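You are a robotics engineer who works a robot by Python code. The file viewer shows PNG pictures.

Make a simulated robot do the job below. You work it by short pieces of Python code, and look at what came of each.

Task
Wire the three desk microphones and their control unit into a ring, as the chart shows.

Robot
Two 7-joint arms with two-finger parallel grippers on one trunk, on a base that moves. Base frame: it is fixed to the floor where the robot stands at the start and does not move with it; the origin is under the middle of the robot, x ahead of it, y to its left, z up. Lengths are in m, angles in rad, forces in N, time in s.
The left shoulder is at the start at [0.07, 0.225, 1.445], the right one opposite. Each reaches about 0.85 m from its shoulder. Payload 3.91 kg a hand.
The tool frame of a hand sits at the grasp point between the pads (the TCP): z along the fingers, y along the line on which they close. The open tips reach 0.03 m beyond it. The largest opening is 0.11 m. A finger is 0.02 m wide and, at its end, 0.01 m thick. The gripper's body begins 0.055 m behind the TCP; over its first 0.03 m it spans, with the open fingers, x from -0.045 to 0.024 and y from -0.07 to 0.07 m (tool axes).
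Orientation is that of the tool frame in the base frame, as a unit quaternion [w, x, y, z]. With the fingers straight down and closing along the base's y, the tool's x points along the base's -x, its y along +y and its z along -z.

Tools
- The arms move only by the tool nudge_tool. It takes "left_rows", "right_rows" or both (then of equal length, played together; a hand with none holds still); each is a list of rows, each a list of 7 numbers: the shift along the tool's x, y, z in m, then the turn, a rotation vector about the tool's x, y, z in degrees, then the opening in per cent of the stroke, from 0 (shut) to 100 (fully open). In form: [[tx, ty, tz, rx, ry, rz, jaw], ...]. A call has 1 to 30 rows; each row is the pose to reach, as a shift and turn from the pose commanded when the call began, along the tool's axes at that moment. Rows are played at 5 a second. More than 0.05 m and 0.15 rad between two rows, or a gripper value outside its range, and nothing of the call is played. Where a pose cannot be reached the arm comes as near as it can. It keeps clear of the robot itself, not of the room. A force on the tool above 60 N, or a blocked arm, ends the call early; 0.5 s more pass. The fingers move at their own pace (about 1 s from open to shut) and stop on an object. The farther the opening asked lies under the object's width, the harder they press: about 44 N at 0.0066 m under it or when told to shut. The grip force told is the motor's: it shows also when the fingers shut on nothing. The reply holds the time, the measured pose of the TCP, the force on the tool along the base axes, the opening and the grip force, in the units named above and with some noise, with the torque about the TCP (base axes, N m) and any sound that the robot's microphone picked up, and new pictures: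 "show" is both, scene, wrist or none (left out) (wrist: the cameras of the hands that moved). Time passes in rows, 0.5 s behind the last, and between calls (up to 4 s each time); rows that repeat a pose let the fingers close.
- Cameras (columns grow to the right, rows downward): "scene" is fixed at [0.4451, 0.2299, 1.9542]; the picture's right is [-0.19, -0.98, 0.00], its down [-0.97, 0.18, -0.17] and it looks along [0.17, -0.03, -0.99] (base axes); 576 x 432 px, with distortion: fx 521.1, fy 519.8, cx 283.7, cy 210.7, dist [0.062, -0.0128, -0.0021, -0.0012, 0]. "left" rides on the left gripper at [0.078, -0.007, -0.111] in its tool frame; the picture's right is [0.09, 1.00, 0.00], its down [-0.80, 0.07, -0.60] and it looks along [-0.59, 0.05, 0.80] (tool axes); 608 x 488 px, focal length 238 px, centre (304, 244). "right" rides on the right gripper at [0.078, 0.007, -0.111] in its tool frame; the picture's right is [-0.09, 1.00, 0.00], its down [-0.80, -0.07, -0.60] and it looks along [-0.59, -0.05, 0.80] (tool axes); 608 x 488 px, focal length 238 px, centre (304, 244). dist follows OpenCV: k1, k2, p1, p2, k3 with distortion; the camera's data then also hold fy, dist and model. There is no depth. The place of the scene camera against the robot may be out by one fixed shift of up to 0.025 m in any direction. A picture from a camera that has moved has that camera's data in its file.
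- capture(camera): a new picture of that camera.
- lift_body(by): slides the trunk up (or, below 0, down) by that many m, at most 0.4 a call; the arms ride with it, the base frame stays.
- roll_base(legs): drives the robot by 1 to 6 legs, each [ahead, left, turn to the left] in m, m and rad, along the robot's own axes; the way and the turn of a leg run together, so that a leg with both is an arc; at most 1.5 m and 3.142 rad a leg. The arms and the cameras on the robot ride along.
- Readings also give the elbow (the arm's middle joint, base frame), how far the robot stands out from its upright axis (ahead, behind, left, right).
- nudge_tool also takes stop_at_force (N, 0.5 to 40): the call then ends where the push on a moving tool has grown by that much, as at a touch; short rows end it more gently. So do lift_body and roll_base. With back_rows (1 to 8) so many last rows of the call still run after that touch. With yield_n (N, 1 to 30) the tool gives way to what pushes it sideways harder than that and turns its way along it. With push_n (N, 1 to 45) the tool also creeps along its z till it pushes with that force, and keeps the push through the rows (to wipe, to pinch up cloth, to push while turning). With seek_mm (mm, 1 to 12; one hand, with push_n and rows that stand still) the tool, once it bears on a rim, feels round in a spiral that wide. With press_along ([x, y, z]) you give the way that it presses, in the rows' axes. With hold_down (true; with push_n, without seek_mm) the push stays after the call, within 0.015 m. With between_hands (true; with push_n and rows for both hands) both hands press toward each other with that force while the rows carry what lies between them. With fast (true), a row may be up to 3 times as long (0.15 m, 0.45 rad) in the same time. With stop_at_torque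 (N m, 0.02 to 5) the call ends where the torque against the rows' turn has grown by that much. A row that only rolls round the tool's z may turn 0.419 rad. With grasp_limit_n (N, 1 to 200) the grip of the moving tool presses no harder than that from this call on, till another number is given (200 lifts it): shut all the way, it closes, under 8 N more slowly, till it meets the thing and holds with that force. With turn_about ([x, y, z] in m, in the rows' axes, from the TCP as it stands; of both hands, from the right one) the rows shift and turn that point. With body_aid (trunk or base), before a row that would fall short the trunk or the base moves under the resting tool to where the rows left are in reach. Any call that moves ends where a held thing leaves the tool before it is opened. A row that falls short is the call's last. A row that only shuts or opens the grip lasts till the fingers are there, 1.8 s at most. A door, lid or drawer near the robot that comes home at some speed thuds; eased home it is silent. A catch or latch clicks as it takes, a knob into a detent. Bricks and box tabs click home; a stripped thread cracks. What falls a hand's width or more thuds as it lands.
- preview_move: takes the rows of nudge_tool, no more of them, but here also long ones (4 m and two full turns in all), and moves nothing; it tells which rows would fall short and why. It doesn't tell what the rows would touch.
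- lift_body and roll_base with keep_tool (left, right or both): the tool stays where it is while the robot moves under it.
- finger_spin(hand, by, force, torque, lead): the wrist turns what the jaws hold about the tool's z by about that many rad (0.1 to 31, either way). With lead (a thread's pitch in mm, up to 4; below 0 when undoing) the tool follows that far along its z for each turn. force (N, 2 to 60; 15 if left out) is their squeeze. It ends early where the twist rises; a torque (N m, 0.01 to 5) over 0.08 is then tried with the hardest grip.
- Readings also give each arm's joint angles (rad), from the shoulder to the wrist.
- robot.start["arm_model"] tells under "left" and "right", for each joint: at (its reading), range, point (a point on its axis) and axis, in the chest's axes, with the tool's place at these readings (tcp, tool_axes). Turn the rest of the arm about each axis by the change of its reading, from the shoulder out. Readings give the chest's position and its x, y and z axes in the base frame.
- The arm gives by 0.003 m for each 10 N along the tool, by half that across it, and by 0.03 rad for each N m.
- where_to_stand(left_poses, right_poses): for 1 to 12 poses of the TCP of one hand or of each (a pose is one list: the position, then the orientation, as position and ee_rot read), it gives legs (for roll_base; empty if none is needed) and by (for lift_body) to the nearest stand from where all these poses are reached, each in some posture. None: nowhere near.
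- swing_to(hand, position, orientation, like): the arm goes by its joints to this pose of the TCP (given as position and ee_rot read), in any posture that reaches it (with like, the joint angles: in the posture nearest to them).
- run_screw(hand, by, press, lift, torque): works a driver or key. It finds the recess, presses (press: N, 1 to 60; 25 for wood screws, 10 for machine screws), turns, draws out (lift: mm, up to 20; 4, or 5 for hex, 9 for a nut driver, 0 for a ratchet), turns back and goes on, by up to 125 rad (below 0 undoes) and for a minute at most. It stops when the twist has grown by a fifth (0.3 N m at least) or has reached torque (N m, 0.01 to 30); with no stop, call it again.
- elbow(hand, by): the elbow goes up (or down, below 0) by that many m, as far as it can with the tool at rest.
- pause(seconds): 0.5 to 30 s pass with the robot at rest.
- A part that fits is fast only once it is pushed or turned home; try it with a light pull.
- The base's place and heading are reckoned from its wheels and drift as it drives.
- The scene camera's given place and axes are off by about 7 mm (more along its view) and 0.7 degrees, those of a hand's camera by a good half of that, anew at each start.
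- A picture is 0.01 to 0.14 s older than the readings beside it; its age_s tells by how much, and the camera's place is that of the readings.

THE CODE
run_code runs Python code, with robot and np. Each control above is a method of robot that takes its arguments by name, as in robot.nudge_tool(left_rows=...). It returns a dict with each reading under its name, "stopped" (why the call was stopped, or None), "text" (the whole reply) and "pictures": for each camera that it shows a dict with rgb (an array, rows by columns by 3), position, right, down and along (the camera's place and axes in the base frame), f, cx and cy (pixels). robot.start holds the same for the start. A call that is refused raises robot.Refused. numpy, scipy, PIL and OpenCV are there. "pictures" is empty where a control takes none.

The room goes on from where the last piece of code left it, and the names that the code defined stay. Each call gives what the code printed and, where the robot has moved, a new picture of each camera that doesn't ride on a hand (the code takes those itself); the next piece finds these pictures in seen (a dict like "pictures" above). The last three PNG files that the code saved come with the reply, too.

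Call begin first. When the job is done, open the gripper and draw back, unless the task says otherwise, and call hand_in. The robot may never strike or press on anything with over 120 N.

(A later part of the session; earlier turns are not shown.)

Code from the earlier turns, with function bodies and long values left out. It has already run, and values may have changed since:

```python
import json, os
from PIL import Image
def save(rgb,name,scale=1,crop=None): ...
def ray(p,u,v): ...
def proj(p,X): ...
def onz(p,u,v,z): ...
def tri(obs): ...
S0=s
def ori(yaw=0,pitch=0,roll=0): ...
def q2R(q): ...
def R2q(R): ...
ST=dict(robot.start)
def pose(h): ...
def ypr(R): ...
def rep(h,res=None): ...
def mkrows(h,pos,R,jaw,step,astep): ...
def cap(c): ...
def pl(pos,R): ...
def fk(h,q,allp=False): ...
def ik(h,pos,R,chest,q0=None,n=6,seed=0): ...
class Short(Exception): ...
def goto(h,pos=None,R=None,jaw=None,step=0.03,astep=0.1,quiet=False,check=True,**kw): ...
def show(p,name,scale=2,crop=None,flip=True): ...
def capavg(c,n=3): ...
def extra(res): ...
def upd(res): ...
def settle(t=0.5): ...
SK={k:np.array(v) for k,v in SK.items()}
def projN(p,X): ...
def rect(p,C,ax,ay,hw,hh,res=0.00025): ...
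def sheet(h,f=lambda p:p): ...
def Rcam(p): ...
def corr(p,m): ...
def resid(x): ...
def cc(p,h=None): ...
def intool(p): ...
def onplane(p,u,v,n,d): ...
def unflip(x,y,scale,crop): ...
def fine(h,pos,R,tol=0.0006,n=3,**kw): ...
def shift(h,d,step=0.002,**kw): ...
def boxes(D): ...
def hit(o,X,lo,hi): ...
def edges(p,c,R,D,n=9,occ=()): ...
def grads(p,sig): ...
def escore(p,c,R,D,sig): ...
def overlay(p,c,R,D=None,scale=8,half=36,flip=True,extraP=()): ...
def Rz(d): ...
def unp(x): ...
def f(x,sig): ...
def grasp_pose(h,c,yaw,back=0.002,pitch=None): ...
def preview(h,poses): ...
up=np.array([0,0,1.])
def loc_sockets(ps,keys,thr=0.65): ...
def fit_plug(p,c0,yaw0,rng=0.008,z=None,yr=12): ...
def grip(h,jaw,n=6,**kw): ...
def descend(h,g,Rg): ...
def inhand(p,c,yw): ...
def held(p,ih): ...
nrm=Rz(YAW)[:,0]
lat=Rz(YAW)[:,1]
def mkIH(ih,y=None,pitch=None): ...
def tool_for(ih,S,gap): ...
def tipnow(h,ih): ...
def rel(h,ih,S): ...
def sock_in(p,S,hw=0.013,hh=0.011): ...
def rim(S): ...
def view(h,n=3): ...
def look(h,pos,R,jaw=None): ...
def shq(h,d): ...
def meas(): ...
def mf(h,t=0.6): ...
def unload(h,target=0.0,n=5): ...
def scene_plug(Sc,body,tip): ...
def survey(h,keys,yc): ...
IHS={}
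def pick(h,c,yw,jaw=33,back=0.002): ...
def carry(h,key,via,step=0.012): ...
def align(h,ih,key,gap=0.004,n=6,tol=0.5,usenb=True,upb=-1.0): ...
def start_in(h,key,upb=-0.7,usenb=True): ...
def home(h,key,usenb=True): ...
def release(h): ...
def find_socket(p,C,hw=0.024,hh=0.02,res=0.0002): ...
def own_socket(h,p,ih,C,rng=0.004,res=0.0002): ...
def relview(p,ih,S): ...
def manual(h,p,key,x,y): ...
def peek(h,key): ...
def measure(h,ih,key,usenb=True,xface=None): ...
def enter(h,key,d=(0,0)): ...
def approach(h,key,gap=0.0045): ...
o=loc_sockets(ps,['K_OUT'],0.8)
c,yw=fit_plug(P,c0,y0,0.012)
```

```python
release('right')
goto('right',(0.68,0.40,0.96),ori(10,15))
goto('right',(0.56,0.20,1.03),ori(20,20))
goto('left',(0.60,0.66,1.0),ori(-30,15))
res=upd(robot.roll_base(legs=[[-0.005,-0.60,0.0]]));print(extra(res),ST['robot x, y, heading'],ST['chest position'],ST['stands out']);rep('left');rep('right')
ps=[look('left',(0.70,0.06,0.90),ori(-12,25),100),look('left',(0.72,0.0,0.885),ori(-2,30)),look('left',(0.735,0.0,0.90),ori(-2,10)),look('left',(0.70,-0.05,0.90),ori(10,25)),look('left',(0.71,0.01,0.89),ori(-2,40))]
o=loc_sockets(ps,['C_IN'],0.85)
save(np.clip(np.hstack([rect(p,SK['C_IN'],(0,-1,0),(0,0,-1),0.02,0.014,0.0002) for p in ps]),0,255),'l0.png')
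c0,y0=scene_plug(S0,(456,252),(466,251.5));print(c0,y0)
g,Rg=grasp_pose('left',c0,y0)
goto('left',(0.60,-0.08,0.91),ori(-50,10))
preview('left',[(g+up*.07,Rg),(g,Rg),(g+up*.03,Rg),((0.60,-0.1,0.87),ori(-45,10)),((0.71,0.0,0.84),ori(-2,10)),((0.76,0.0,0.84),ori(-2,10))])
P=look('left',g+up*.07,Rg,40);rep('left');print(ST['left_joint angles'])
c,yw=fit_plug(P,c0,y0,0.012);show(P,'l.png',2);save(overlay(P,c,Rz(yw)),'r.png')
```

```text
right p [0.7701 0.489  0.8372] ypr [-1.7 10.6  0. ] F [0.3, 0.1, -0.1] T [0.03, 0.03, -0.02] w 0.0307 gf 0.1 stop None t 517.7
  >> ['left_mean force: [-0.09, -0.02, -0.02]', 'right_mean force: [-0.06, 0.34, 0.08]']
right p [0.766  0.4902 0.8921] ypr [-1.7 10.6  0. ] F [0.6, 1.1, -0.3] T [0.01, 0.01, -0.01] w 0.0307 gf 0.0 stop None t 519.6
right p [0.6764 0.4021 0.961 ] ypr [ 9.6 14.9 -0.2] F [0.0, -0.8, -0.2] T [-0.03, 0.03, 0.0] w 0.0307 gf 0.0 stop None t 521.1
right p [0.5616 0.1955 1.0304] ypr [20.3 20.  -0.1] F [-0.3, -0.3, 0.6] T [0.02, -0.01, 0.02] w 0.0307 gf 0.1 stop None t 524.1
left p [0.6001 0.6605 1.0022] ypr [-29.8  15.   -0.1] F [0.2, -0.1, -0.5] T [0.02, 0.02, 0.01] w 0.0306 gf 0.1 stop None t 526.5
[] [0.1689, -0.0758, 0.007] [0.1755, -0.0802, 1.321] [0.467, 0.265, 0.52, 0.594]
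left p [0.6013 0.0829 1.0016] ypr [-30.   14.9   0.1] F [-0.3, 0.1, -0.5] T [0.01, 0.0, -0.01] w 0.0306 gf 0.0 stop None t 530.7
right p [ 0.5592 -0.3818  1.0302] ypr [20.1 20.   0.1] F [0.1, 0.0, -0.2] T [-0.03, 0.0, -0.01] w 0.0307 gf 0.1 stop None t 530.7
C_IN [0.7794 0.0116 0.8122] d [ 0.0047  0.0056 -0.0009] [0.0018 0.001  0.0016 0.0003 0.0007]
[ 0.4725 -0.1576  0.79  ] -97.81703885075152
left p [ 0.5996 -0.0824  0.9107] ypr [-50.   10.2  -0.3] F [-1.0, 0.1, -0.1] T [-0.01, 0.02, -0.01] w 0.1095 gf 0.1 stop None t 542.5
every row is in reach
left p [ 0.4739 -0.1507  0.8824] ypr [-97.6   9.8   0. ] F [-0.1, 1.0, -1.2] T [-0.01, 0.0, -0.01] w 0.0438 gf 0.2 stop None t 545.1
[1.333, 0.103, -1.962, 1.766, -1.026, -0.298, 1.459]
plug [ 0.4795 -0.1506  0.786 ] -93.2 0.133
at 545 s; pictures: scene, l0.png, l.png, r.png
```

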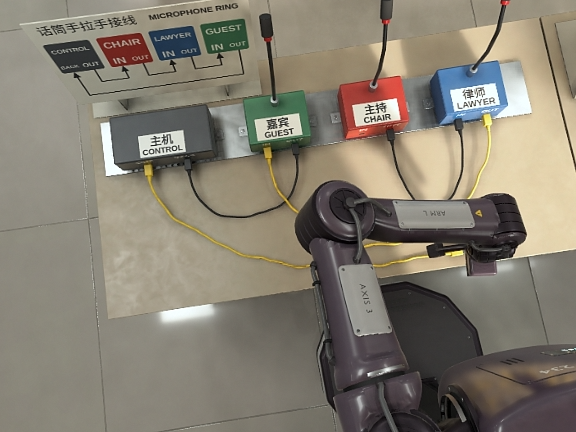

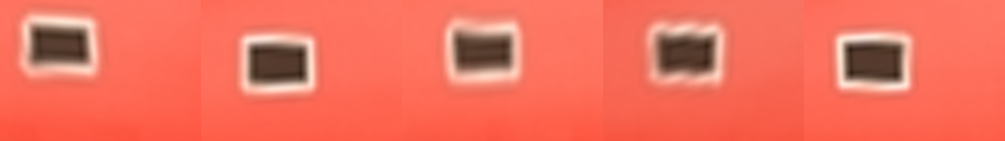

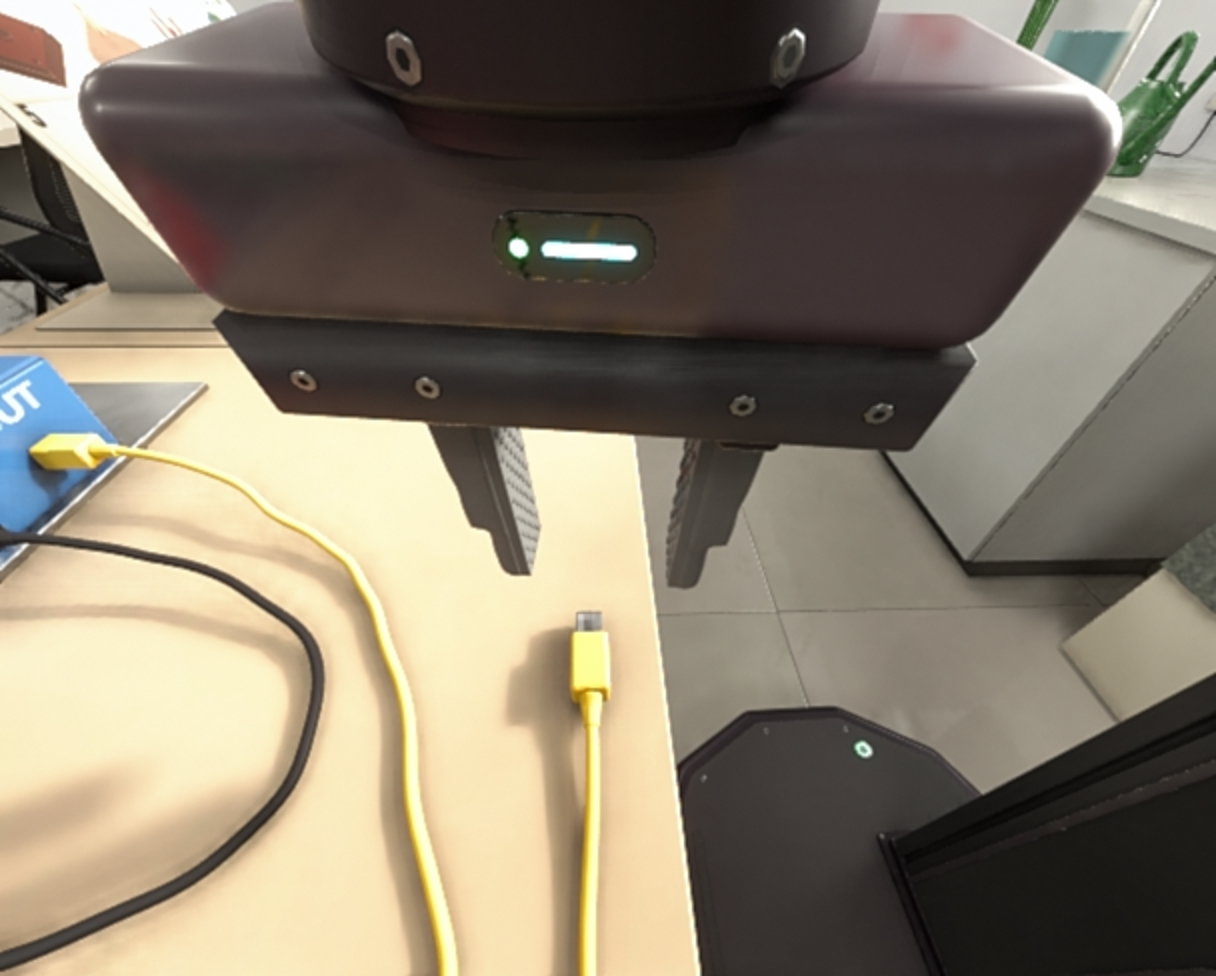

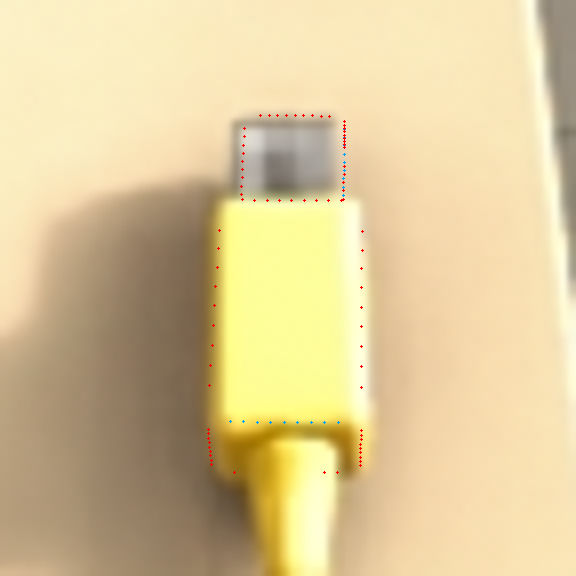

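```python
SK.update(o)
Pb=pick('left',c,yw+2,jaw=28,back=0.0025);os.replace('l.png','l0.png')
assert 0.0135<ST['left_grip_width']<0.016
p=carry('left','C_IN',[((0.56,-0.13,0.875),-62),((0.65,-0.045,0.875),-25),((0.70,0.008,0.86),-3)])
```

```text
plug [ 0.4791 -0.1501  0.786 ] -90.2 0.131
left p [ 0.4796 -0.1405  0.8124] ypr [-90.6  10.   -0. ] F [-0.1, 0.6, 0.1] T [0.02, -0.04, 0.02] w 0.0311 gf 0.0 stop stopped in row 10 (left hand): the force on the tool changed by as much as was asked; the commanded pose now lies on the row's line, as far along as the tool got t 549.9
  >> ["stopped in row 10 (left hand): the force on the tool changed by as much as was asked; the commanded pose now lies on the row's line, as far along as the tool got"]
plug [ 0.4782 -0.1501  0.786 ] -89.5 0.133
before [-0.0029 -0.0009  0.0273]
left p [ 0.4784 -0.141   0.8132] ypr [-90.6  10.1  -0.1] F [-0.8, -0.4, 0.0] T [-0.01, 0.0, 0.01] w 0.0147 gf 44.3 stop None t 552.9
  >> ['left_mean force: [-0.22, 0.26, 0.21]', 'right_mean force: [-0.2, 0.17, -0.18]']
plug [ 0.4792 -0.15    0.786 ] -89.6 0.14
after [-0.003  -0.0001  0.0278] yaw in hand 0.7401579342186722
left p [ 0.4794 -0.141   0.8479] ypr [-90.6  10.1  -0.1] F [0.0, 0.6, -1.7] T [-0.01, -0.01, 0.0] w 0.0147 gf 44.0 stop None t 554.5
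left p [ 0.5596 -0.1294  0.8749] ypr [-61.9   9.9   0.3] F [0.5, -0.1, -0.1] T [-0.01, 0.01, -0.02] w 0.0147 gf 43.5 stop None t 556.5
left p [ 0.649  -0.0462  0.8741] ypr [-24.8  10.3  -0.3] F [-0.6, -0.2, 1.1] T [0.0, -0.02, -0.04] w 0.0147 gf 43.6 stop None t 559.2
left p [0.7    0.0071 0.8599] ypr [-3.1 10.1  0.2] F [-0.2, 0.5, -0.5] T [-0.01, -0.05, 0.0] w 0.0147 gf 43.2 stop None t 561.0
left p [0.7268 0.0151 0.8396] ypr [-2.2  9.8 -0.2] F [0.3, 0.7, -1.0] T [-0.02, 0.02, 0.0] w 0.0147 gf 43.8 stop None t 562.5
at 563 s; pictures: scene, l0.png, l.png, l2.png
```

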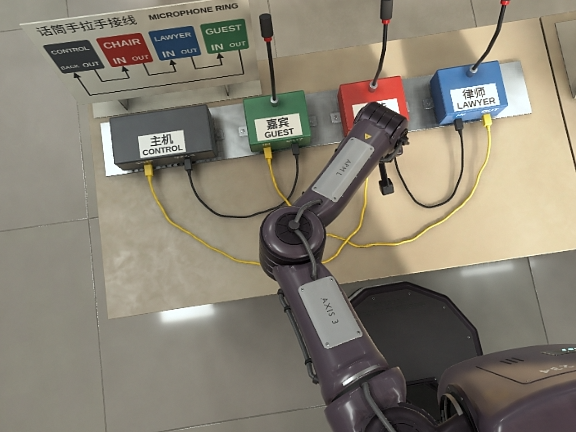

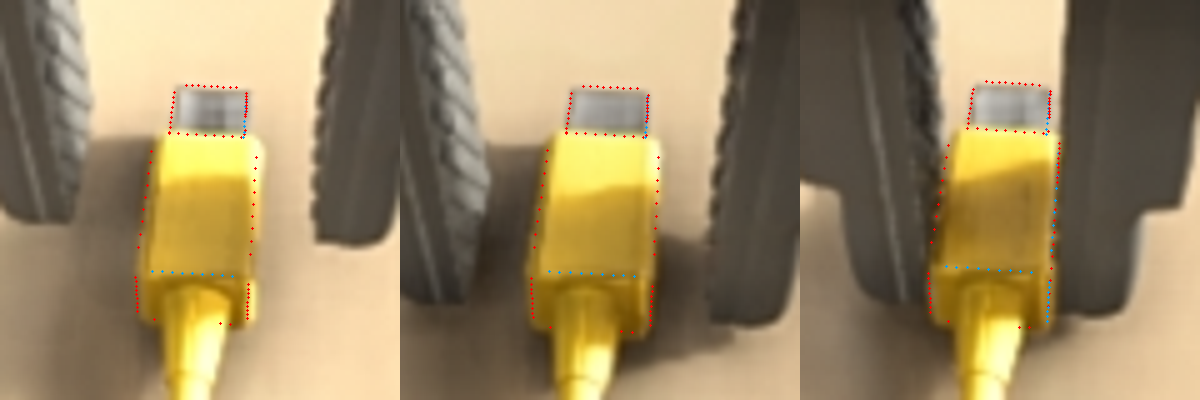

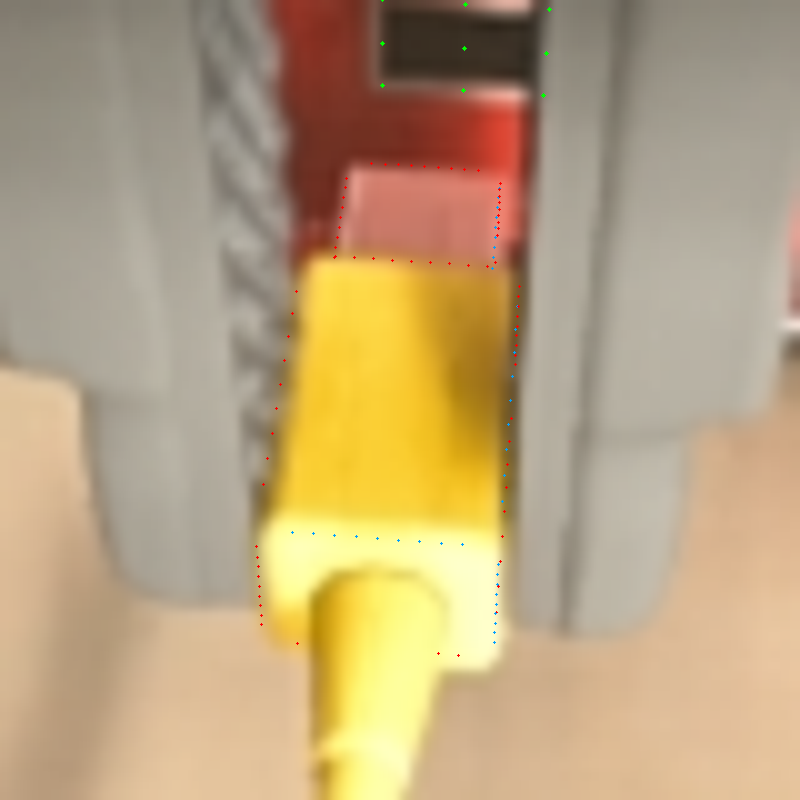

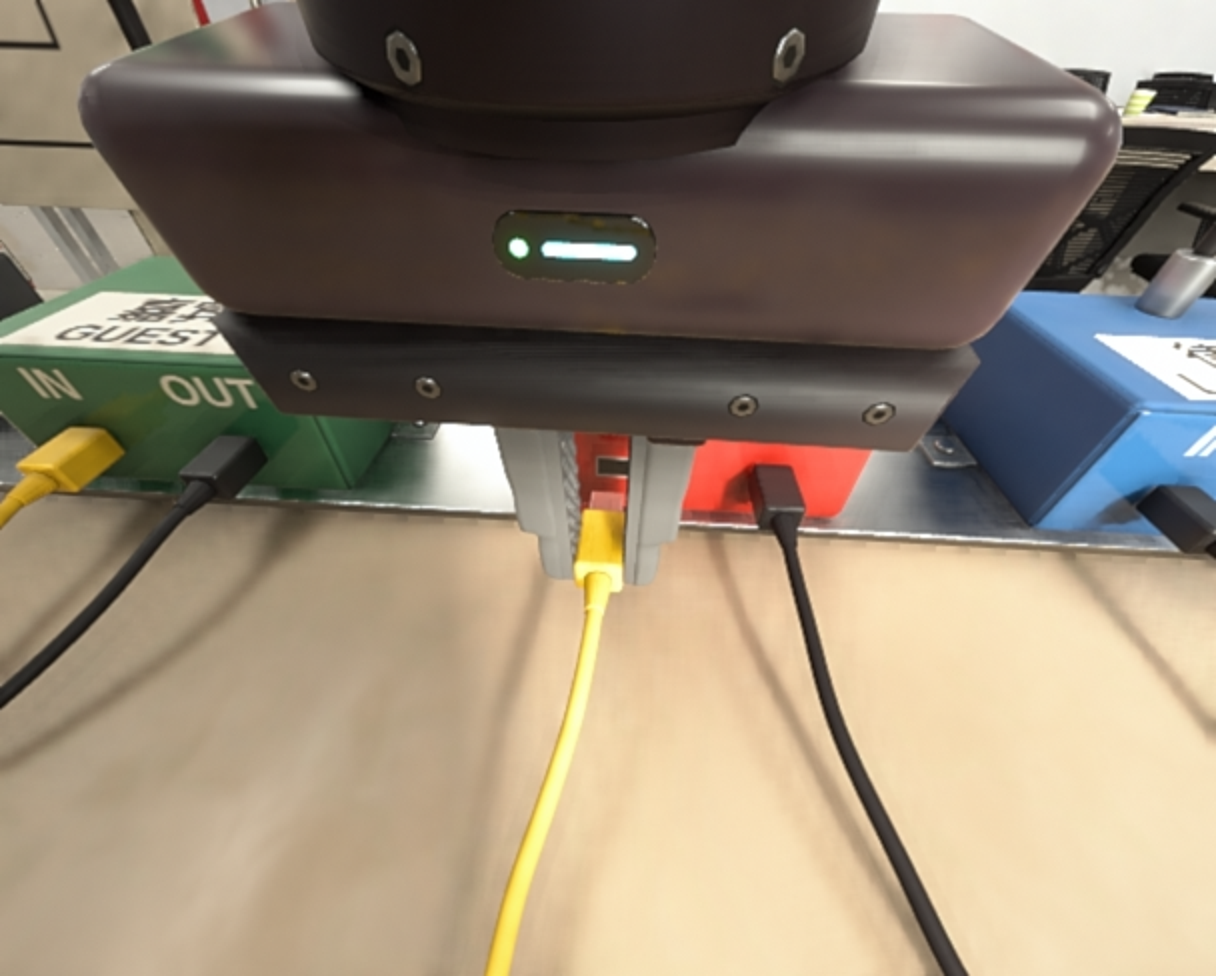

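```python
IHS['left']=(np.array([-0.0030,-0.0004,0.0276]),IHS['left'][1])
p=approach('left','C_IN');rep('left')
```

```text
from [-18.769    1.454    0.7233]
rel to SK [-5.6928 -0.4185 -1.3871] by tcp [-5.4558 -0.4206 -0.9058]
left p [0.7407 0.0126 0.8378] ypr [-1.7 10.2  0.4] F [0.0, 0.1, 0.3] T [0.0, 0.0, 0.03] w 0.0147 gf 43.6 stop None t 564.9
at 565 s; pictures: scene, l.png
```

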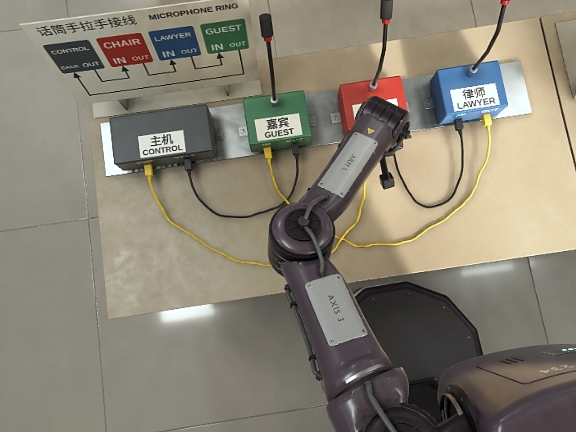

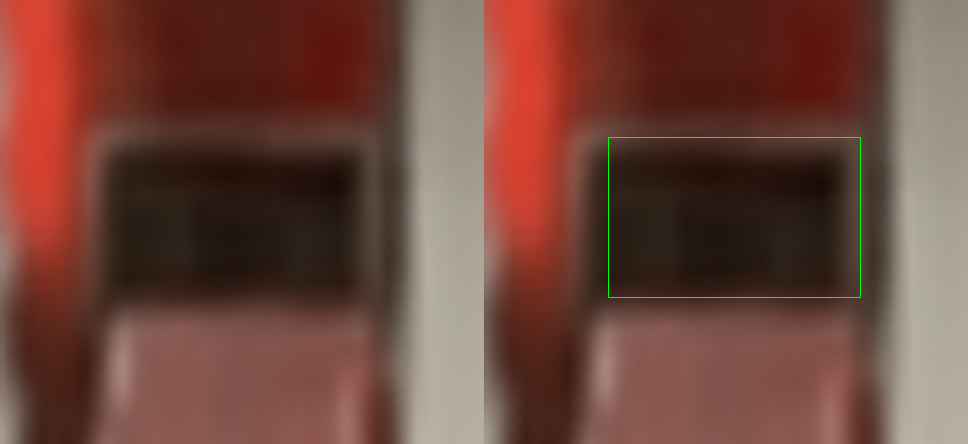

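```python
shq('left',nrm*0.002+lat*0.0008-up*0.0002)
enter('left','C_IN')
```

```text
left p [0.7488 0.014  0.8387] ypr [-1.7 10.3  0.3] F [-0.3, -1.1, 1.5] T [-0.01, -0.05, 0.0] w 0.0147 gf 43.9 stop stopped in row 8 (left hand): the force on the tool changed by as much as was asked; the commanded pose now lies on the row's line, as far along as the tool got t 567.5
  >> ["stopped in row 8 (left hand): the force on the tool changed by as much as was asked; the commanded pose now lies on the row's line, as far along as the tool got"]
  meanF (n,lat,up) [-0.1 -0.7  1.9] []
  rel mm (gap,left,up) [ 2.5  0.2 -0.3] score 1.0 S [0.7793 0.0116 0.8122] plug ypr [-1.7  0.3  0.4]
at 568 s; pictures: scene, l0.png
```

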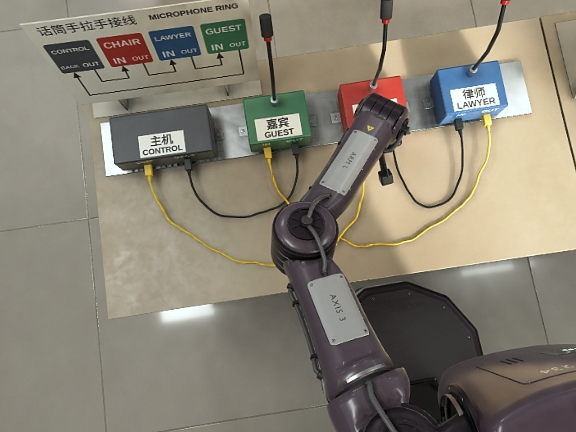

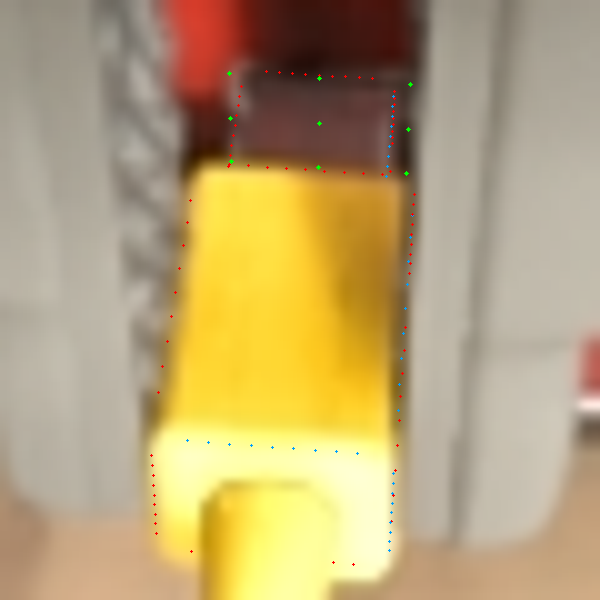

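```python
shq('left',up*0.0005-lat*0.0002);f_=mf('left')
shift('left',nrm*0.006,step=0.001,stop_at_force=6);f_=mf('left')
e,p,S,sc=measure('left',IHS['left'],'C_IN',False)
save(overlay(p,*held(p,IHS['left']),half=30,scale=10,extraP=rim(S)),'l0.png')
if e[0]>4.5 and abs(f_@lat)<4 and abs(f_[2])<5: home('left','C_IN',False)
```

```text
meanF (n,lat,up) [-0.2  0.2 -0.4] []
left p [0.7537 0.0124 0.8384] ypr [-1.6 10.   0.6] F [-3.5, 1.8, 3.0] T [0.05, 0.0, 0.07] w 0.0147 gf 44.0 stop None t 571.5
  meanF (n,lat,up) [-3.6  1.6  2. ] []
  rel mm (gap,left,up) [ 7.4 -0.1  0.3] score 1.0 S [0.7793 0.0116 0.8122] plug ypr [-1.5  0.2  0.6]
left p [0.7563 0.0126 0.8381] ypr [-1.8  9.3  0.6] F [-12.2, 2.4, 1.9] T [0.06, 0.27, 0.05] w 0.0147 gf 43.5 stop None t 574.0
  meanF (n,lat,up) [-11.5   2.3   2. ] []
left p [0.7598 0.0123 0.8382] ypr [-1.7  9.4  0.6] F [-8.1, 2.1, -1.6] T [0.04, 0.26, 0.08] w 0.0147 gf 44.2 stop None t 575.3
  >> ['heard: snap']
  meanF (n,lat,up) [-9.2  1.3 -0.6] []
left p [0.7595 0.0116 0.8383] ypr [-1.8  9.2  0.6] F [-12.6, 1.1, 2.4] T [0.07, 0.28, 0.1] w 0.0147 gf 44.0 stop None t 576.6
  meanF (n,lat,up) [-13.6   1.9   2.5] []
  rel mm (gap,left,up) [13.4  0.2 -0.3] score 1.0 S [0.7798 0.0116 0.8122] plug ypr [-1.6 -0.7  0.6]
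SNAP True
  meanF (n,lat,up) [-14.2   1.8   2.5] []
  meanF (n,lat,up) [-6.   1.4 -0.1] []
  meanF (n,lat,up) [-1.4  0.3 -0.8] []
  meanF (n,lat,up) [ 3.   0.  -1.4] []
  rel mm (gap,left,up) [13.2  0.3 -0.7] score 1.0 S [0.7796 0.0116 0.8122] plug ypr [-1.6  0.4  0.4]
  meanF (n,lat,up) [ 3.2  0.5 -1.1] []
  meanF (n,lat,up) [ 2.2 -0.6 -0.6] []
at 583 s; pictures: scene, l0.png, l.png
```

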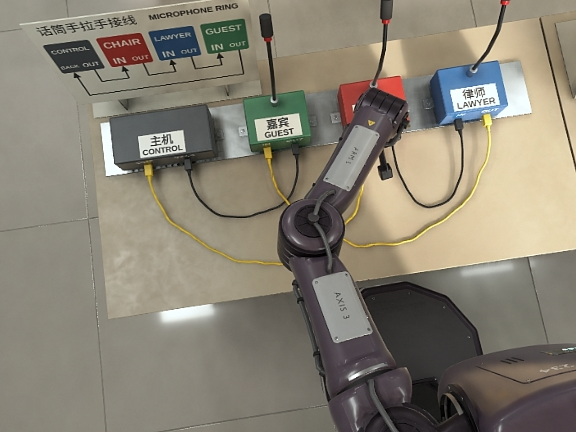

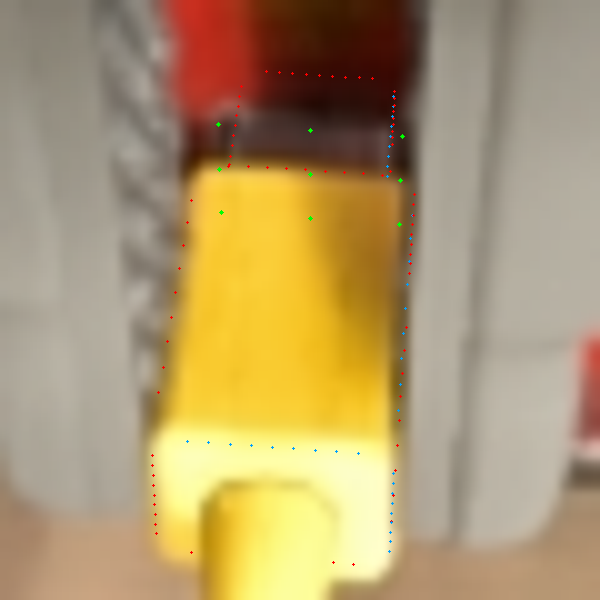

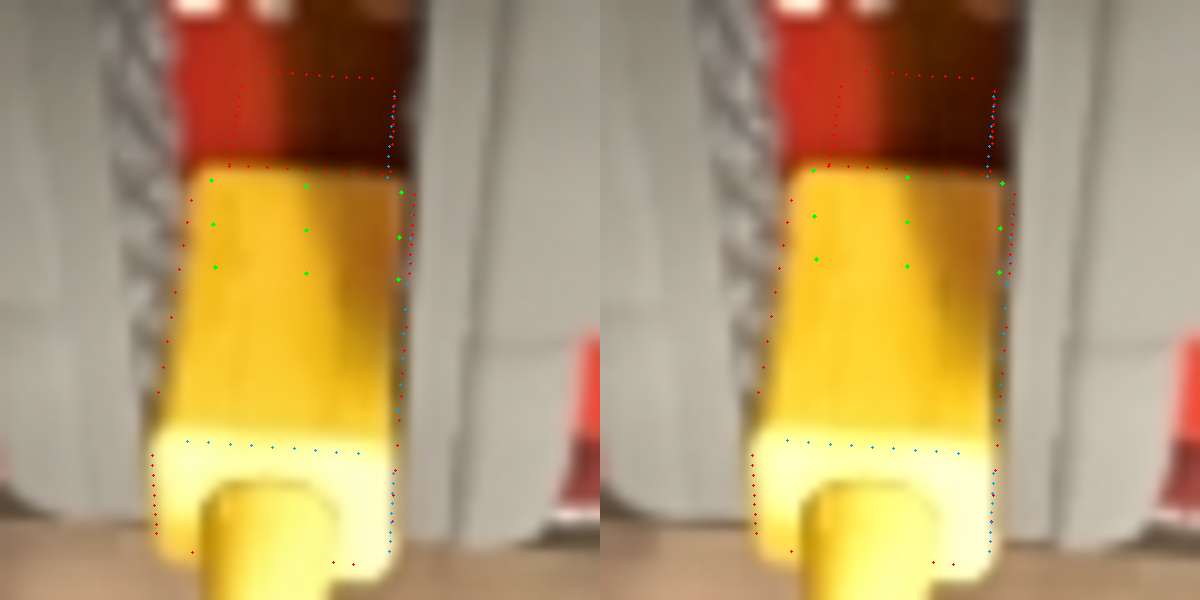

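```python
release('left')
goto('left',(0.72,0.01,0.92),ori(-10,10),jaw=100)
shots=[]
for key,(x,y,yaw) in [('L',(0.705,-0.21,-85)),('C',(0.71,0.0,-85)),('G',(0.715,0.22,-85)),('K',(0.72,0.44,-70))]:
    p=look('left',(x,y,0.91),ori(yaw,10),100)
    ks=[k for k in SK if k[0]==key];C=(SK[ks[0]]+SK[ks[1]])/2-nrm*0.015
    u=projN(p,C)[0]
    im=Image.fromarray(np.clip(p['rgb']*(1.6 if key=='K' else 1),0,255).astype('uint8')).crop((int(u[0]-70),int(u[1]-70),int(u[0]+70),int(u[1]+70))).resize((560,560),Image.BICUBIC).rotate(180)
    shots.append(np.array(im));rep('left')
save(np.vstack([np.hstack(shots[:2]),np.hstack(shots[2:])]),'l.png')
```

```text
left p [0.7605 0.0119 0.8397] ypr [-1.8 10.1  0.4] F [0.4, 0.1, -0.3] T [0.02, -0.03, -0.01] w 0.031 gf 0.0 stop None t 584.7
  >> ['left_mean force: [-0.08, -0.08, -0.31]', 'right_mean force: [0.2, -0.06, -0.01]']
left p [0.7539 0.0136 0.8933] ypr [-1.8 10.1  0.4] F [-0.5, 0.2, -0.5] T [0.0, 0.0, -0.03] w 0.031 gf 0.2 stop None t 587.1
left p [0.7211 0.0084 0.9202] ypr [-10.2  10.   -0.1] F [0.2, -0.9, 0.1] T [-0.02, 0.05, -0.01] w 0.1101 gf 0.1 stop None t 588.1
left p [ 0.7062 -0.2078  0.9089] ypr [-84.7  10.1   0.2] F [0.0, 0.4, -1.1] T [-0.02, 0.04, -0.01] w 0.1101 gf 0.1 stop None t 592.0
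left p [0.7075 0.001  0.9095] ypr [-85.2  10.1  -0.3] F [0.2, 0.6, -0.3] T [0.01, 0.01, 0.0] w 0.1101 gf 0.1 stop None t 594.5
left p [0.7154 0.2166 0.9112] ypr [-84.7  10.2   0.1] F [-0.5, -0.8, 0.7] T [-0.04, -0.01, 0.01] w 0.1101 gf 0.1 stop None t 597.7
left p [0.7216 0.4422 0.9109] ypr [-70.4   9.8  -0.1] F [-0.6, -0.4, 0.7] T [0.0, 0.02, 0.02] w 0.1101 gf 0.0 stop None t 600.7
at 601 s; pictures: scene, l.png
```

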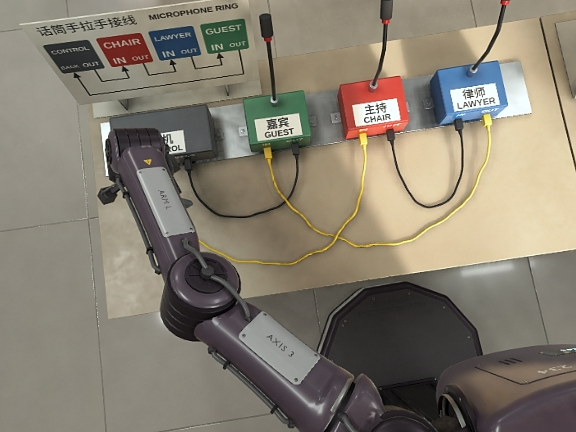

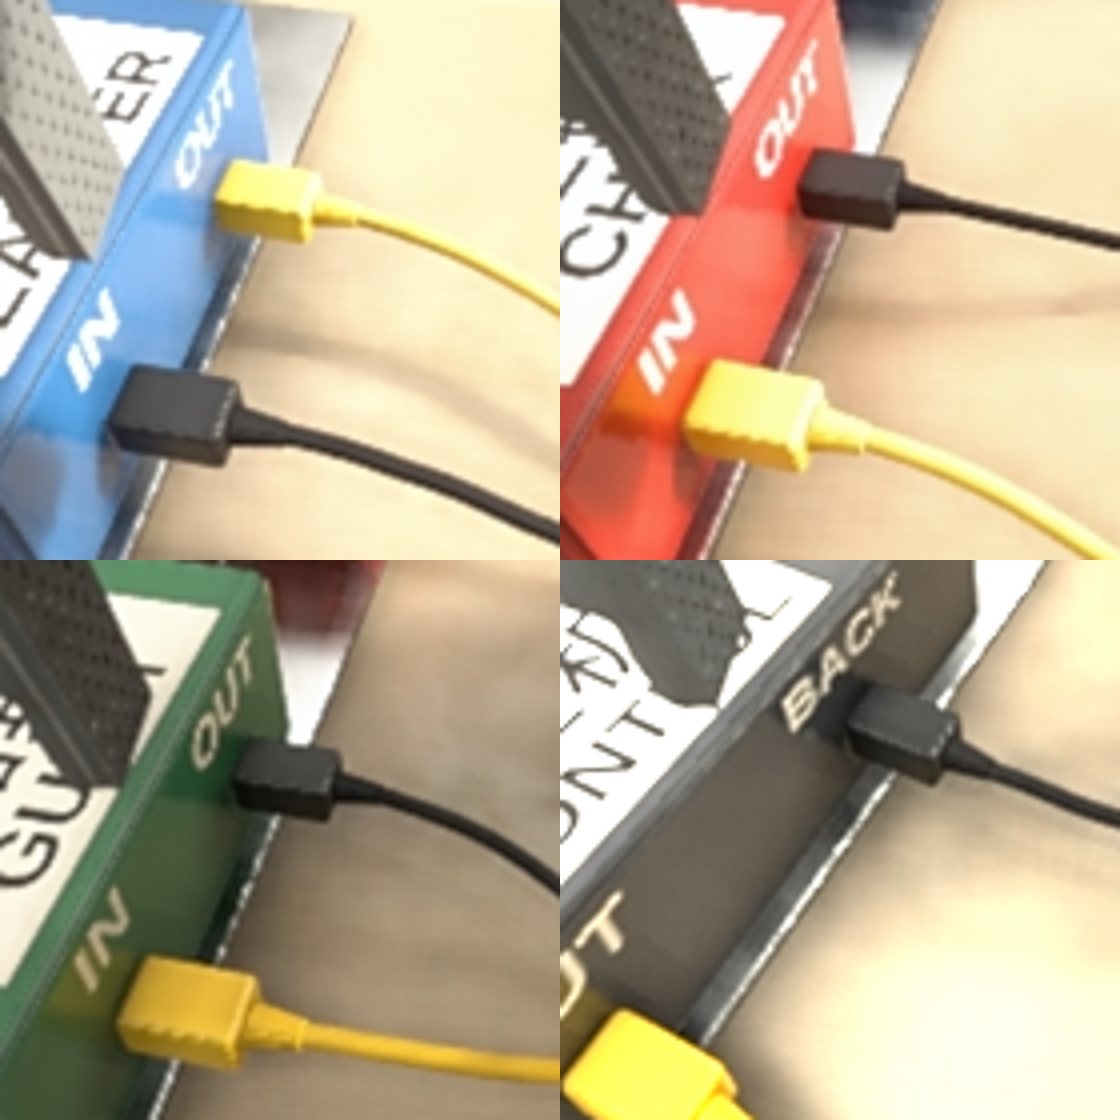

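```python
goto('left',(0.66,0.36,0.98),ori(-40,12))
goto('left',(0.57,0.22,1.03),ori(-10,20))
grip('right',100)
res=upd(robot.lift_body(by=0.08));print(extra(res))
res=upd(robot.roll_base(legs=[[-0.18,0.05,0.0]]));print(extra(res),ST['robot x, y, heading']);rep('left');rep('right')
settle(2)
Sc=capavg('scene');save(np.clip(Sc['rgb'],0,255),'s.png',2.6,(10,0,560,330))
```

```text
left p [0.6589 0.3584 0.9803] ypr [-39.7  11.9   0.1] F [-0.2, -0.8, -0.1] T [0.0, -0.02, 0.0] w 0.1101 gf 0.0 stop None t 602.4
left p [0.57   0.2203 1.028 ] ypr [-10.2  20.2  -0.2] F [0.3, 0.2, 0.3] T [0.03, -0.01, -0.04] w 0.1101 gf 0.1 stop None t 604.7
right p [ 0.5609 -0.3801  1.0298] ypr [20.2 19.8  0.1] F [-0.7, 1.0, -0.1] T [-0.01, -0.01, -0.01] w 0.1095 gf 0.0 stop None t 607.3
  >> ['left_mean force: [-0.01, 0.02, 0.15]', 'right_mean force: [-0.16, -0.06, -0.01]']
[]
[] [-0.0051, -0.0334, 0.015]
left p [0.3903 0.272  1.1078] ypr [-9.9 20.4 -0.2] F [0.1, -0.5, -0.3] T [-0.01, 0.0, 0.0] w 0.1101 gf 0.0 stop None t 611.0
right p [ 0.3849 -0.3293  1.1115] ypr [20.6 20.1 -0.1] F [-1.1, -0.3, -0.5] T [-0.03, -0.04, -0.02] w 0.1095 gf 0.1 stop None t 611.0
at 613 s; pictures: scene, s.png
```

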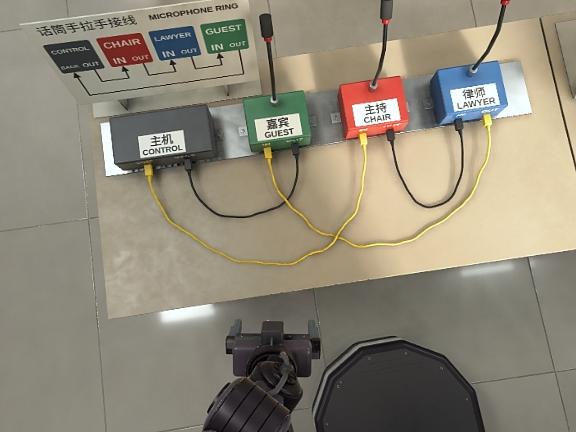

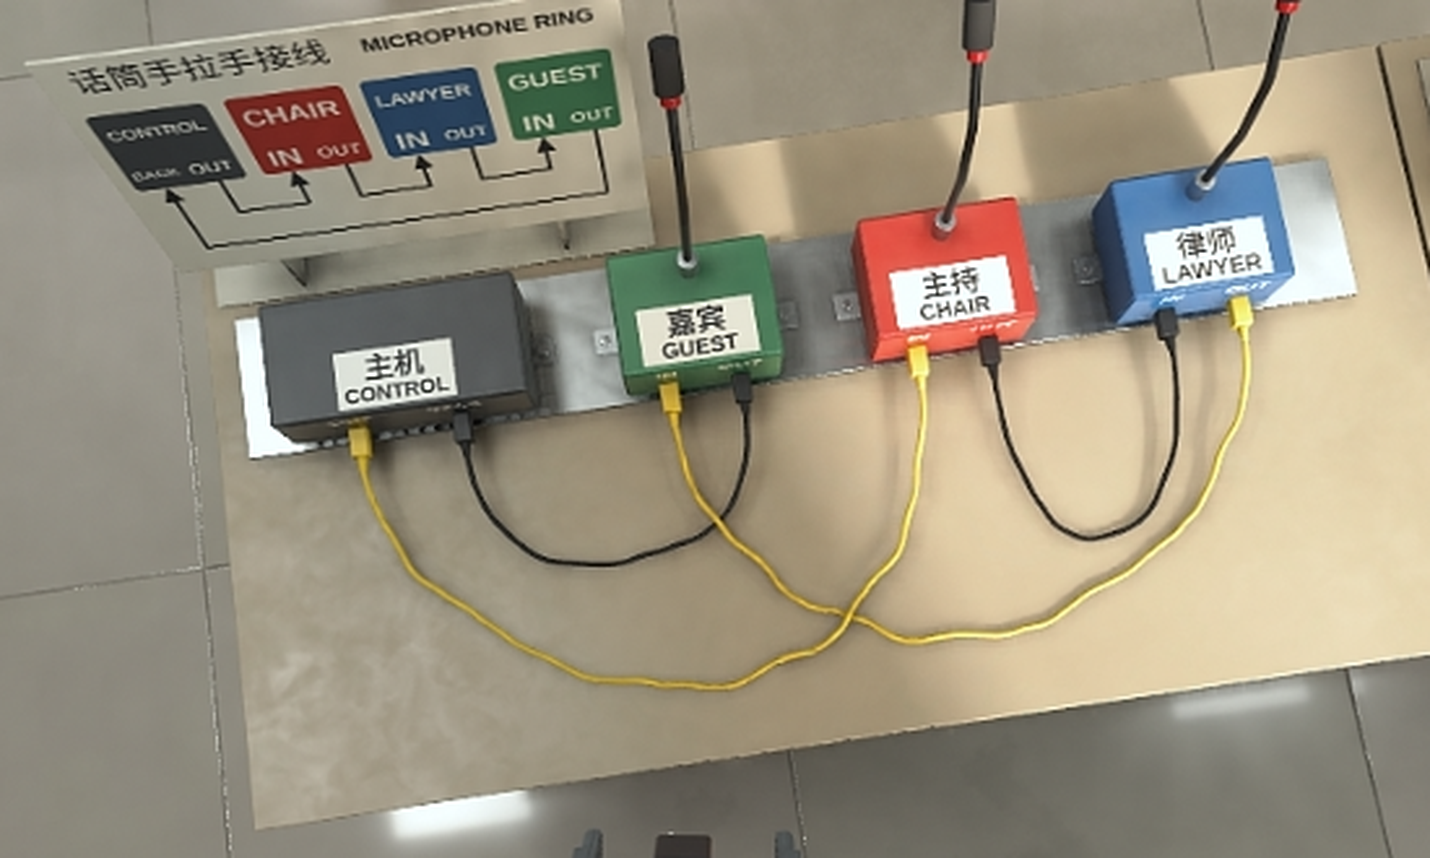

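Request:
hand_in()

```text
Handed in.
```

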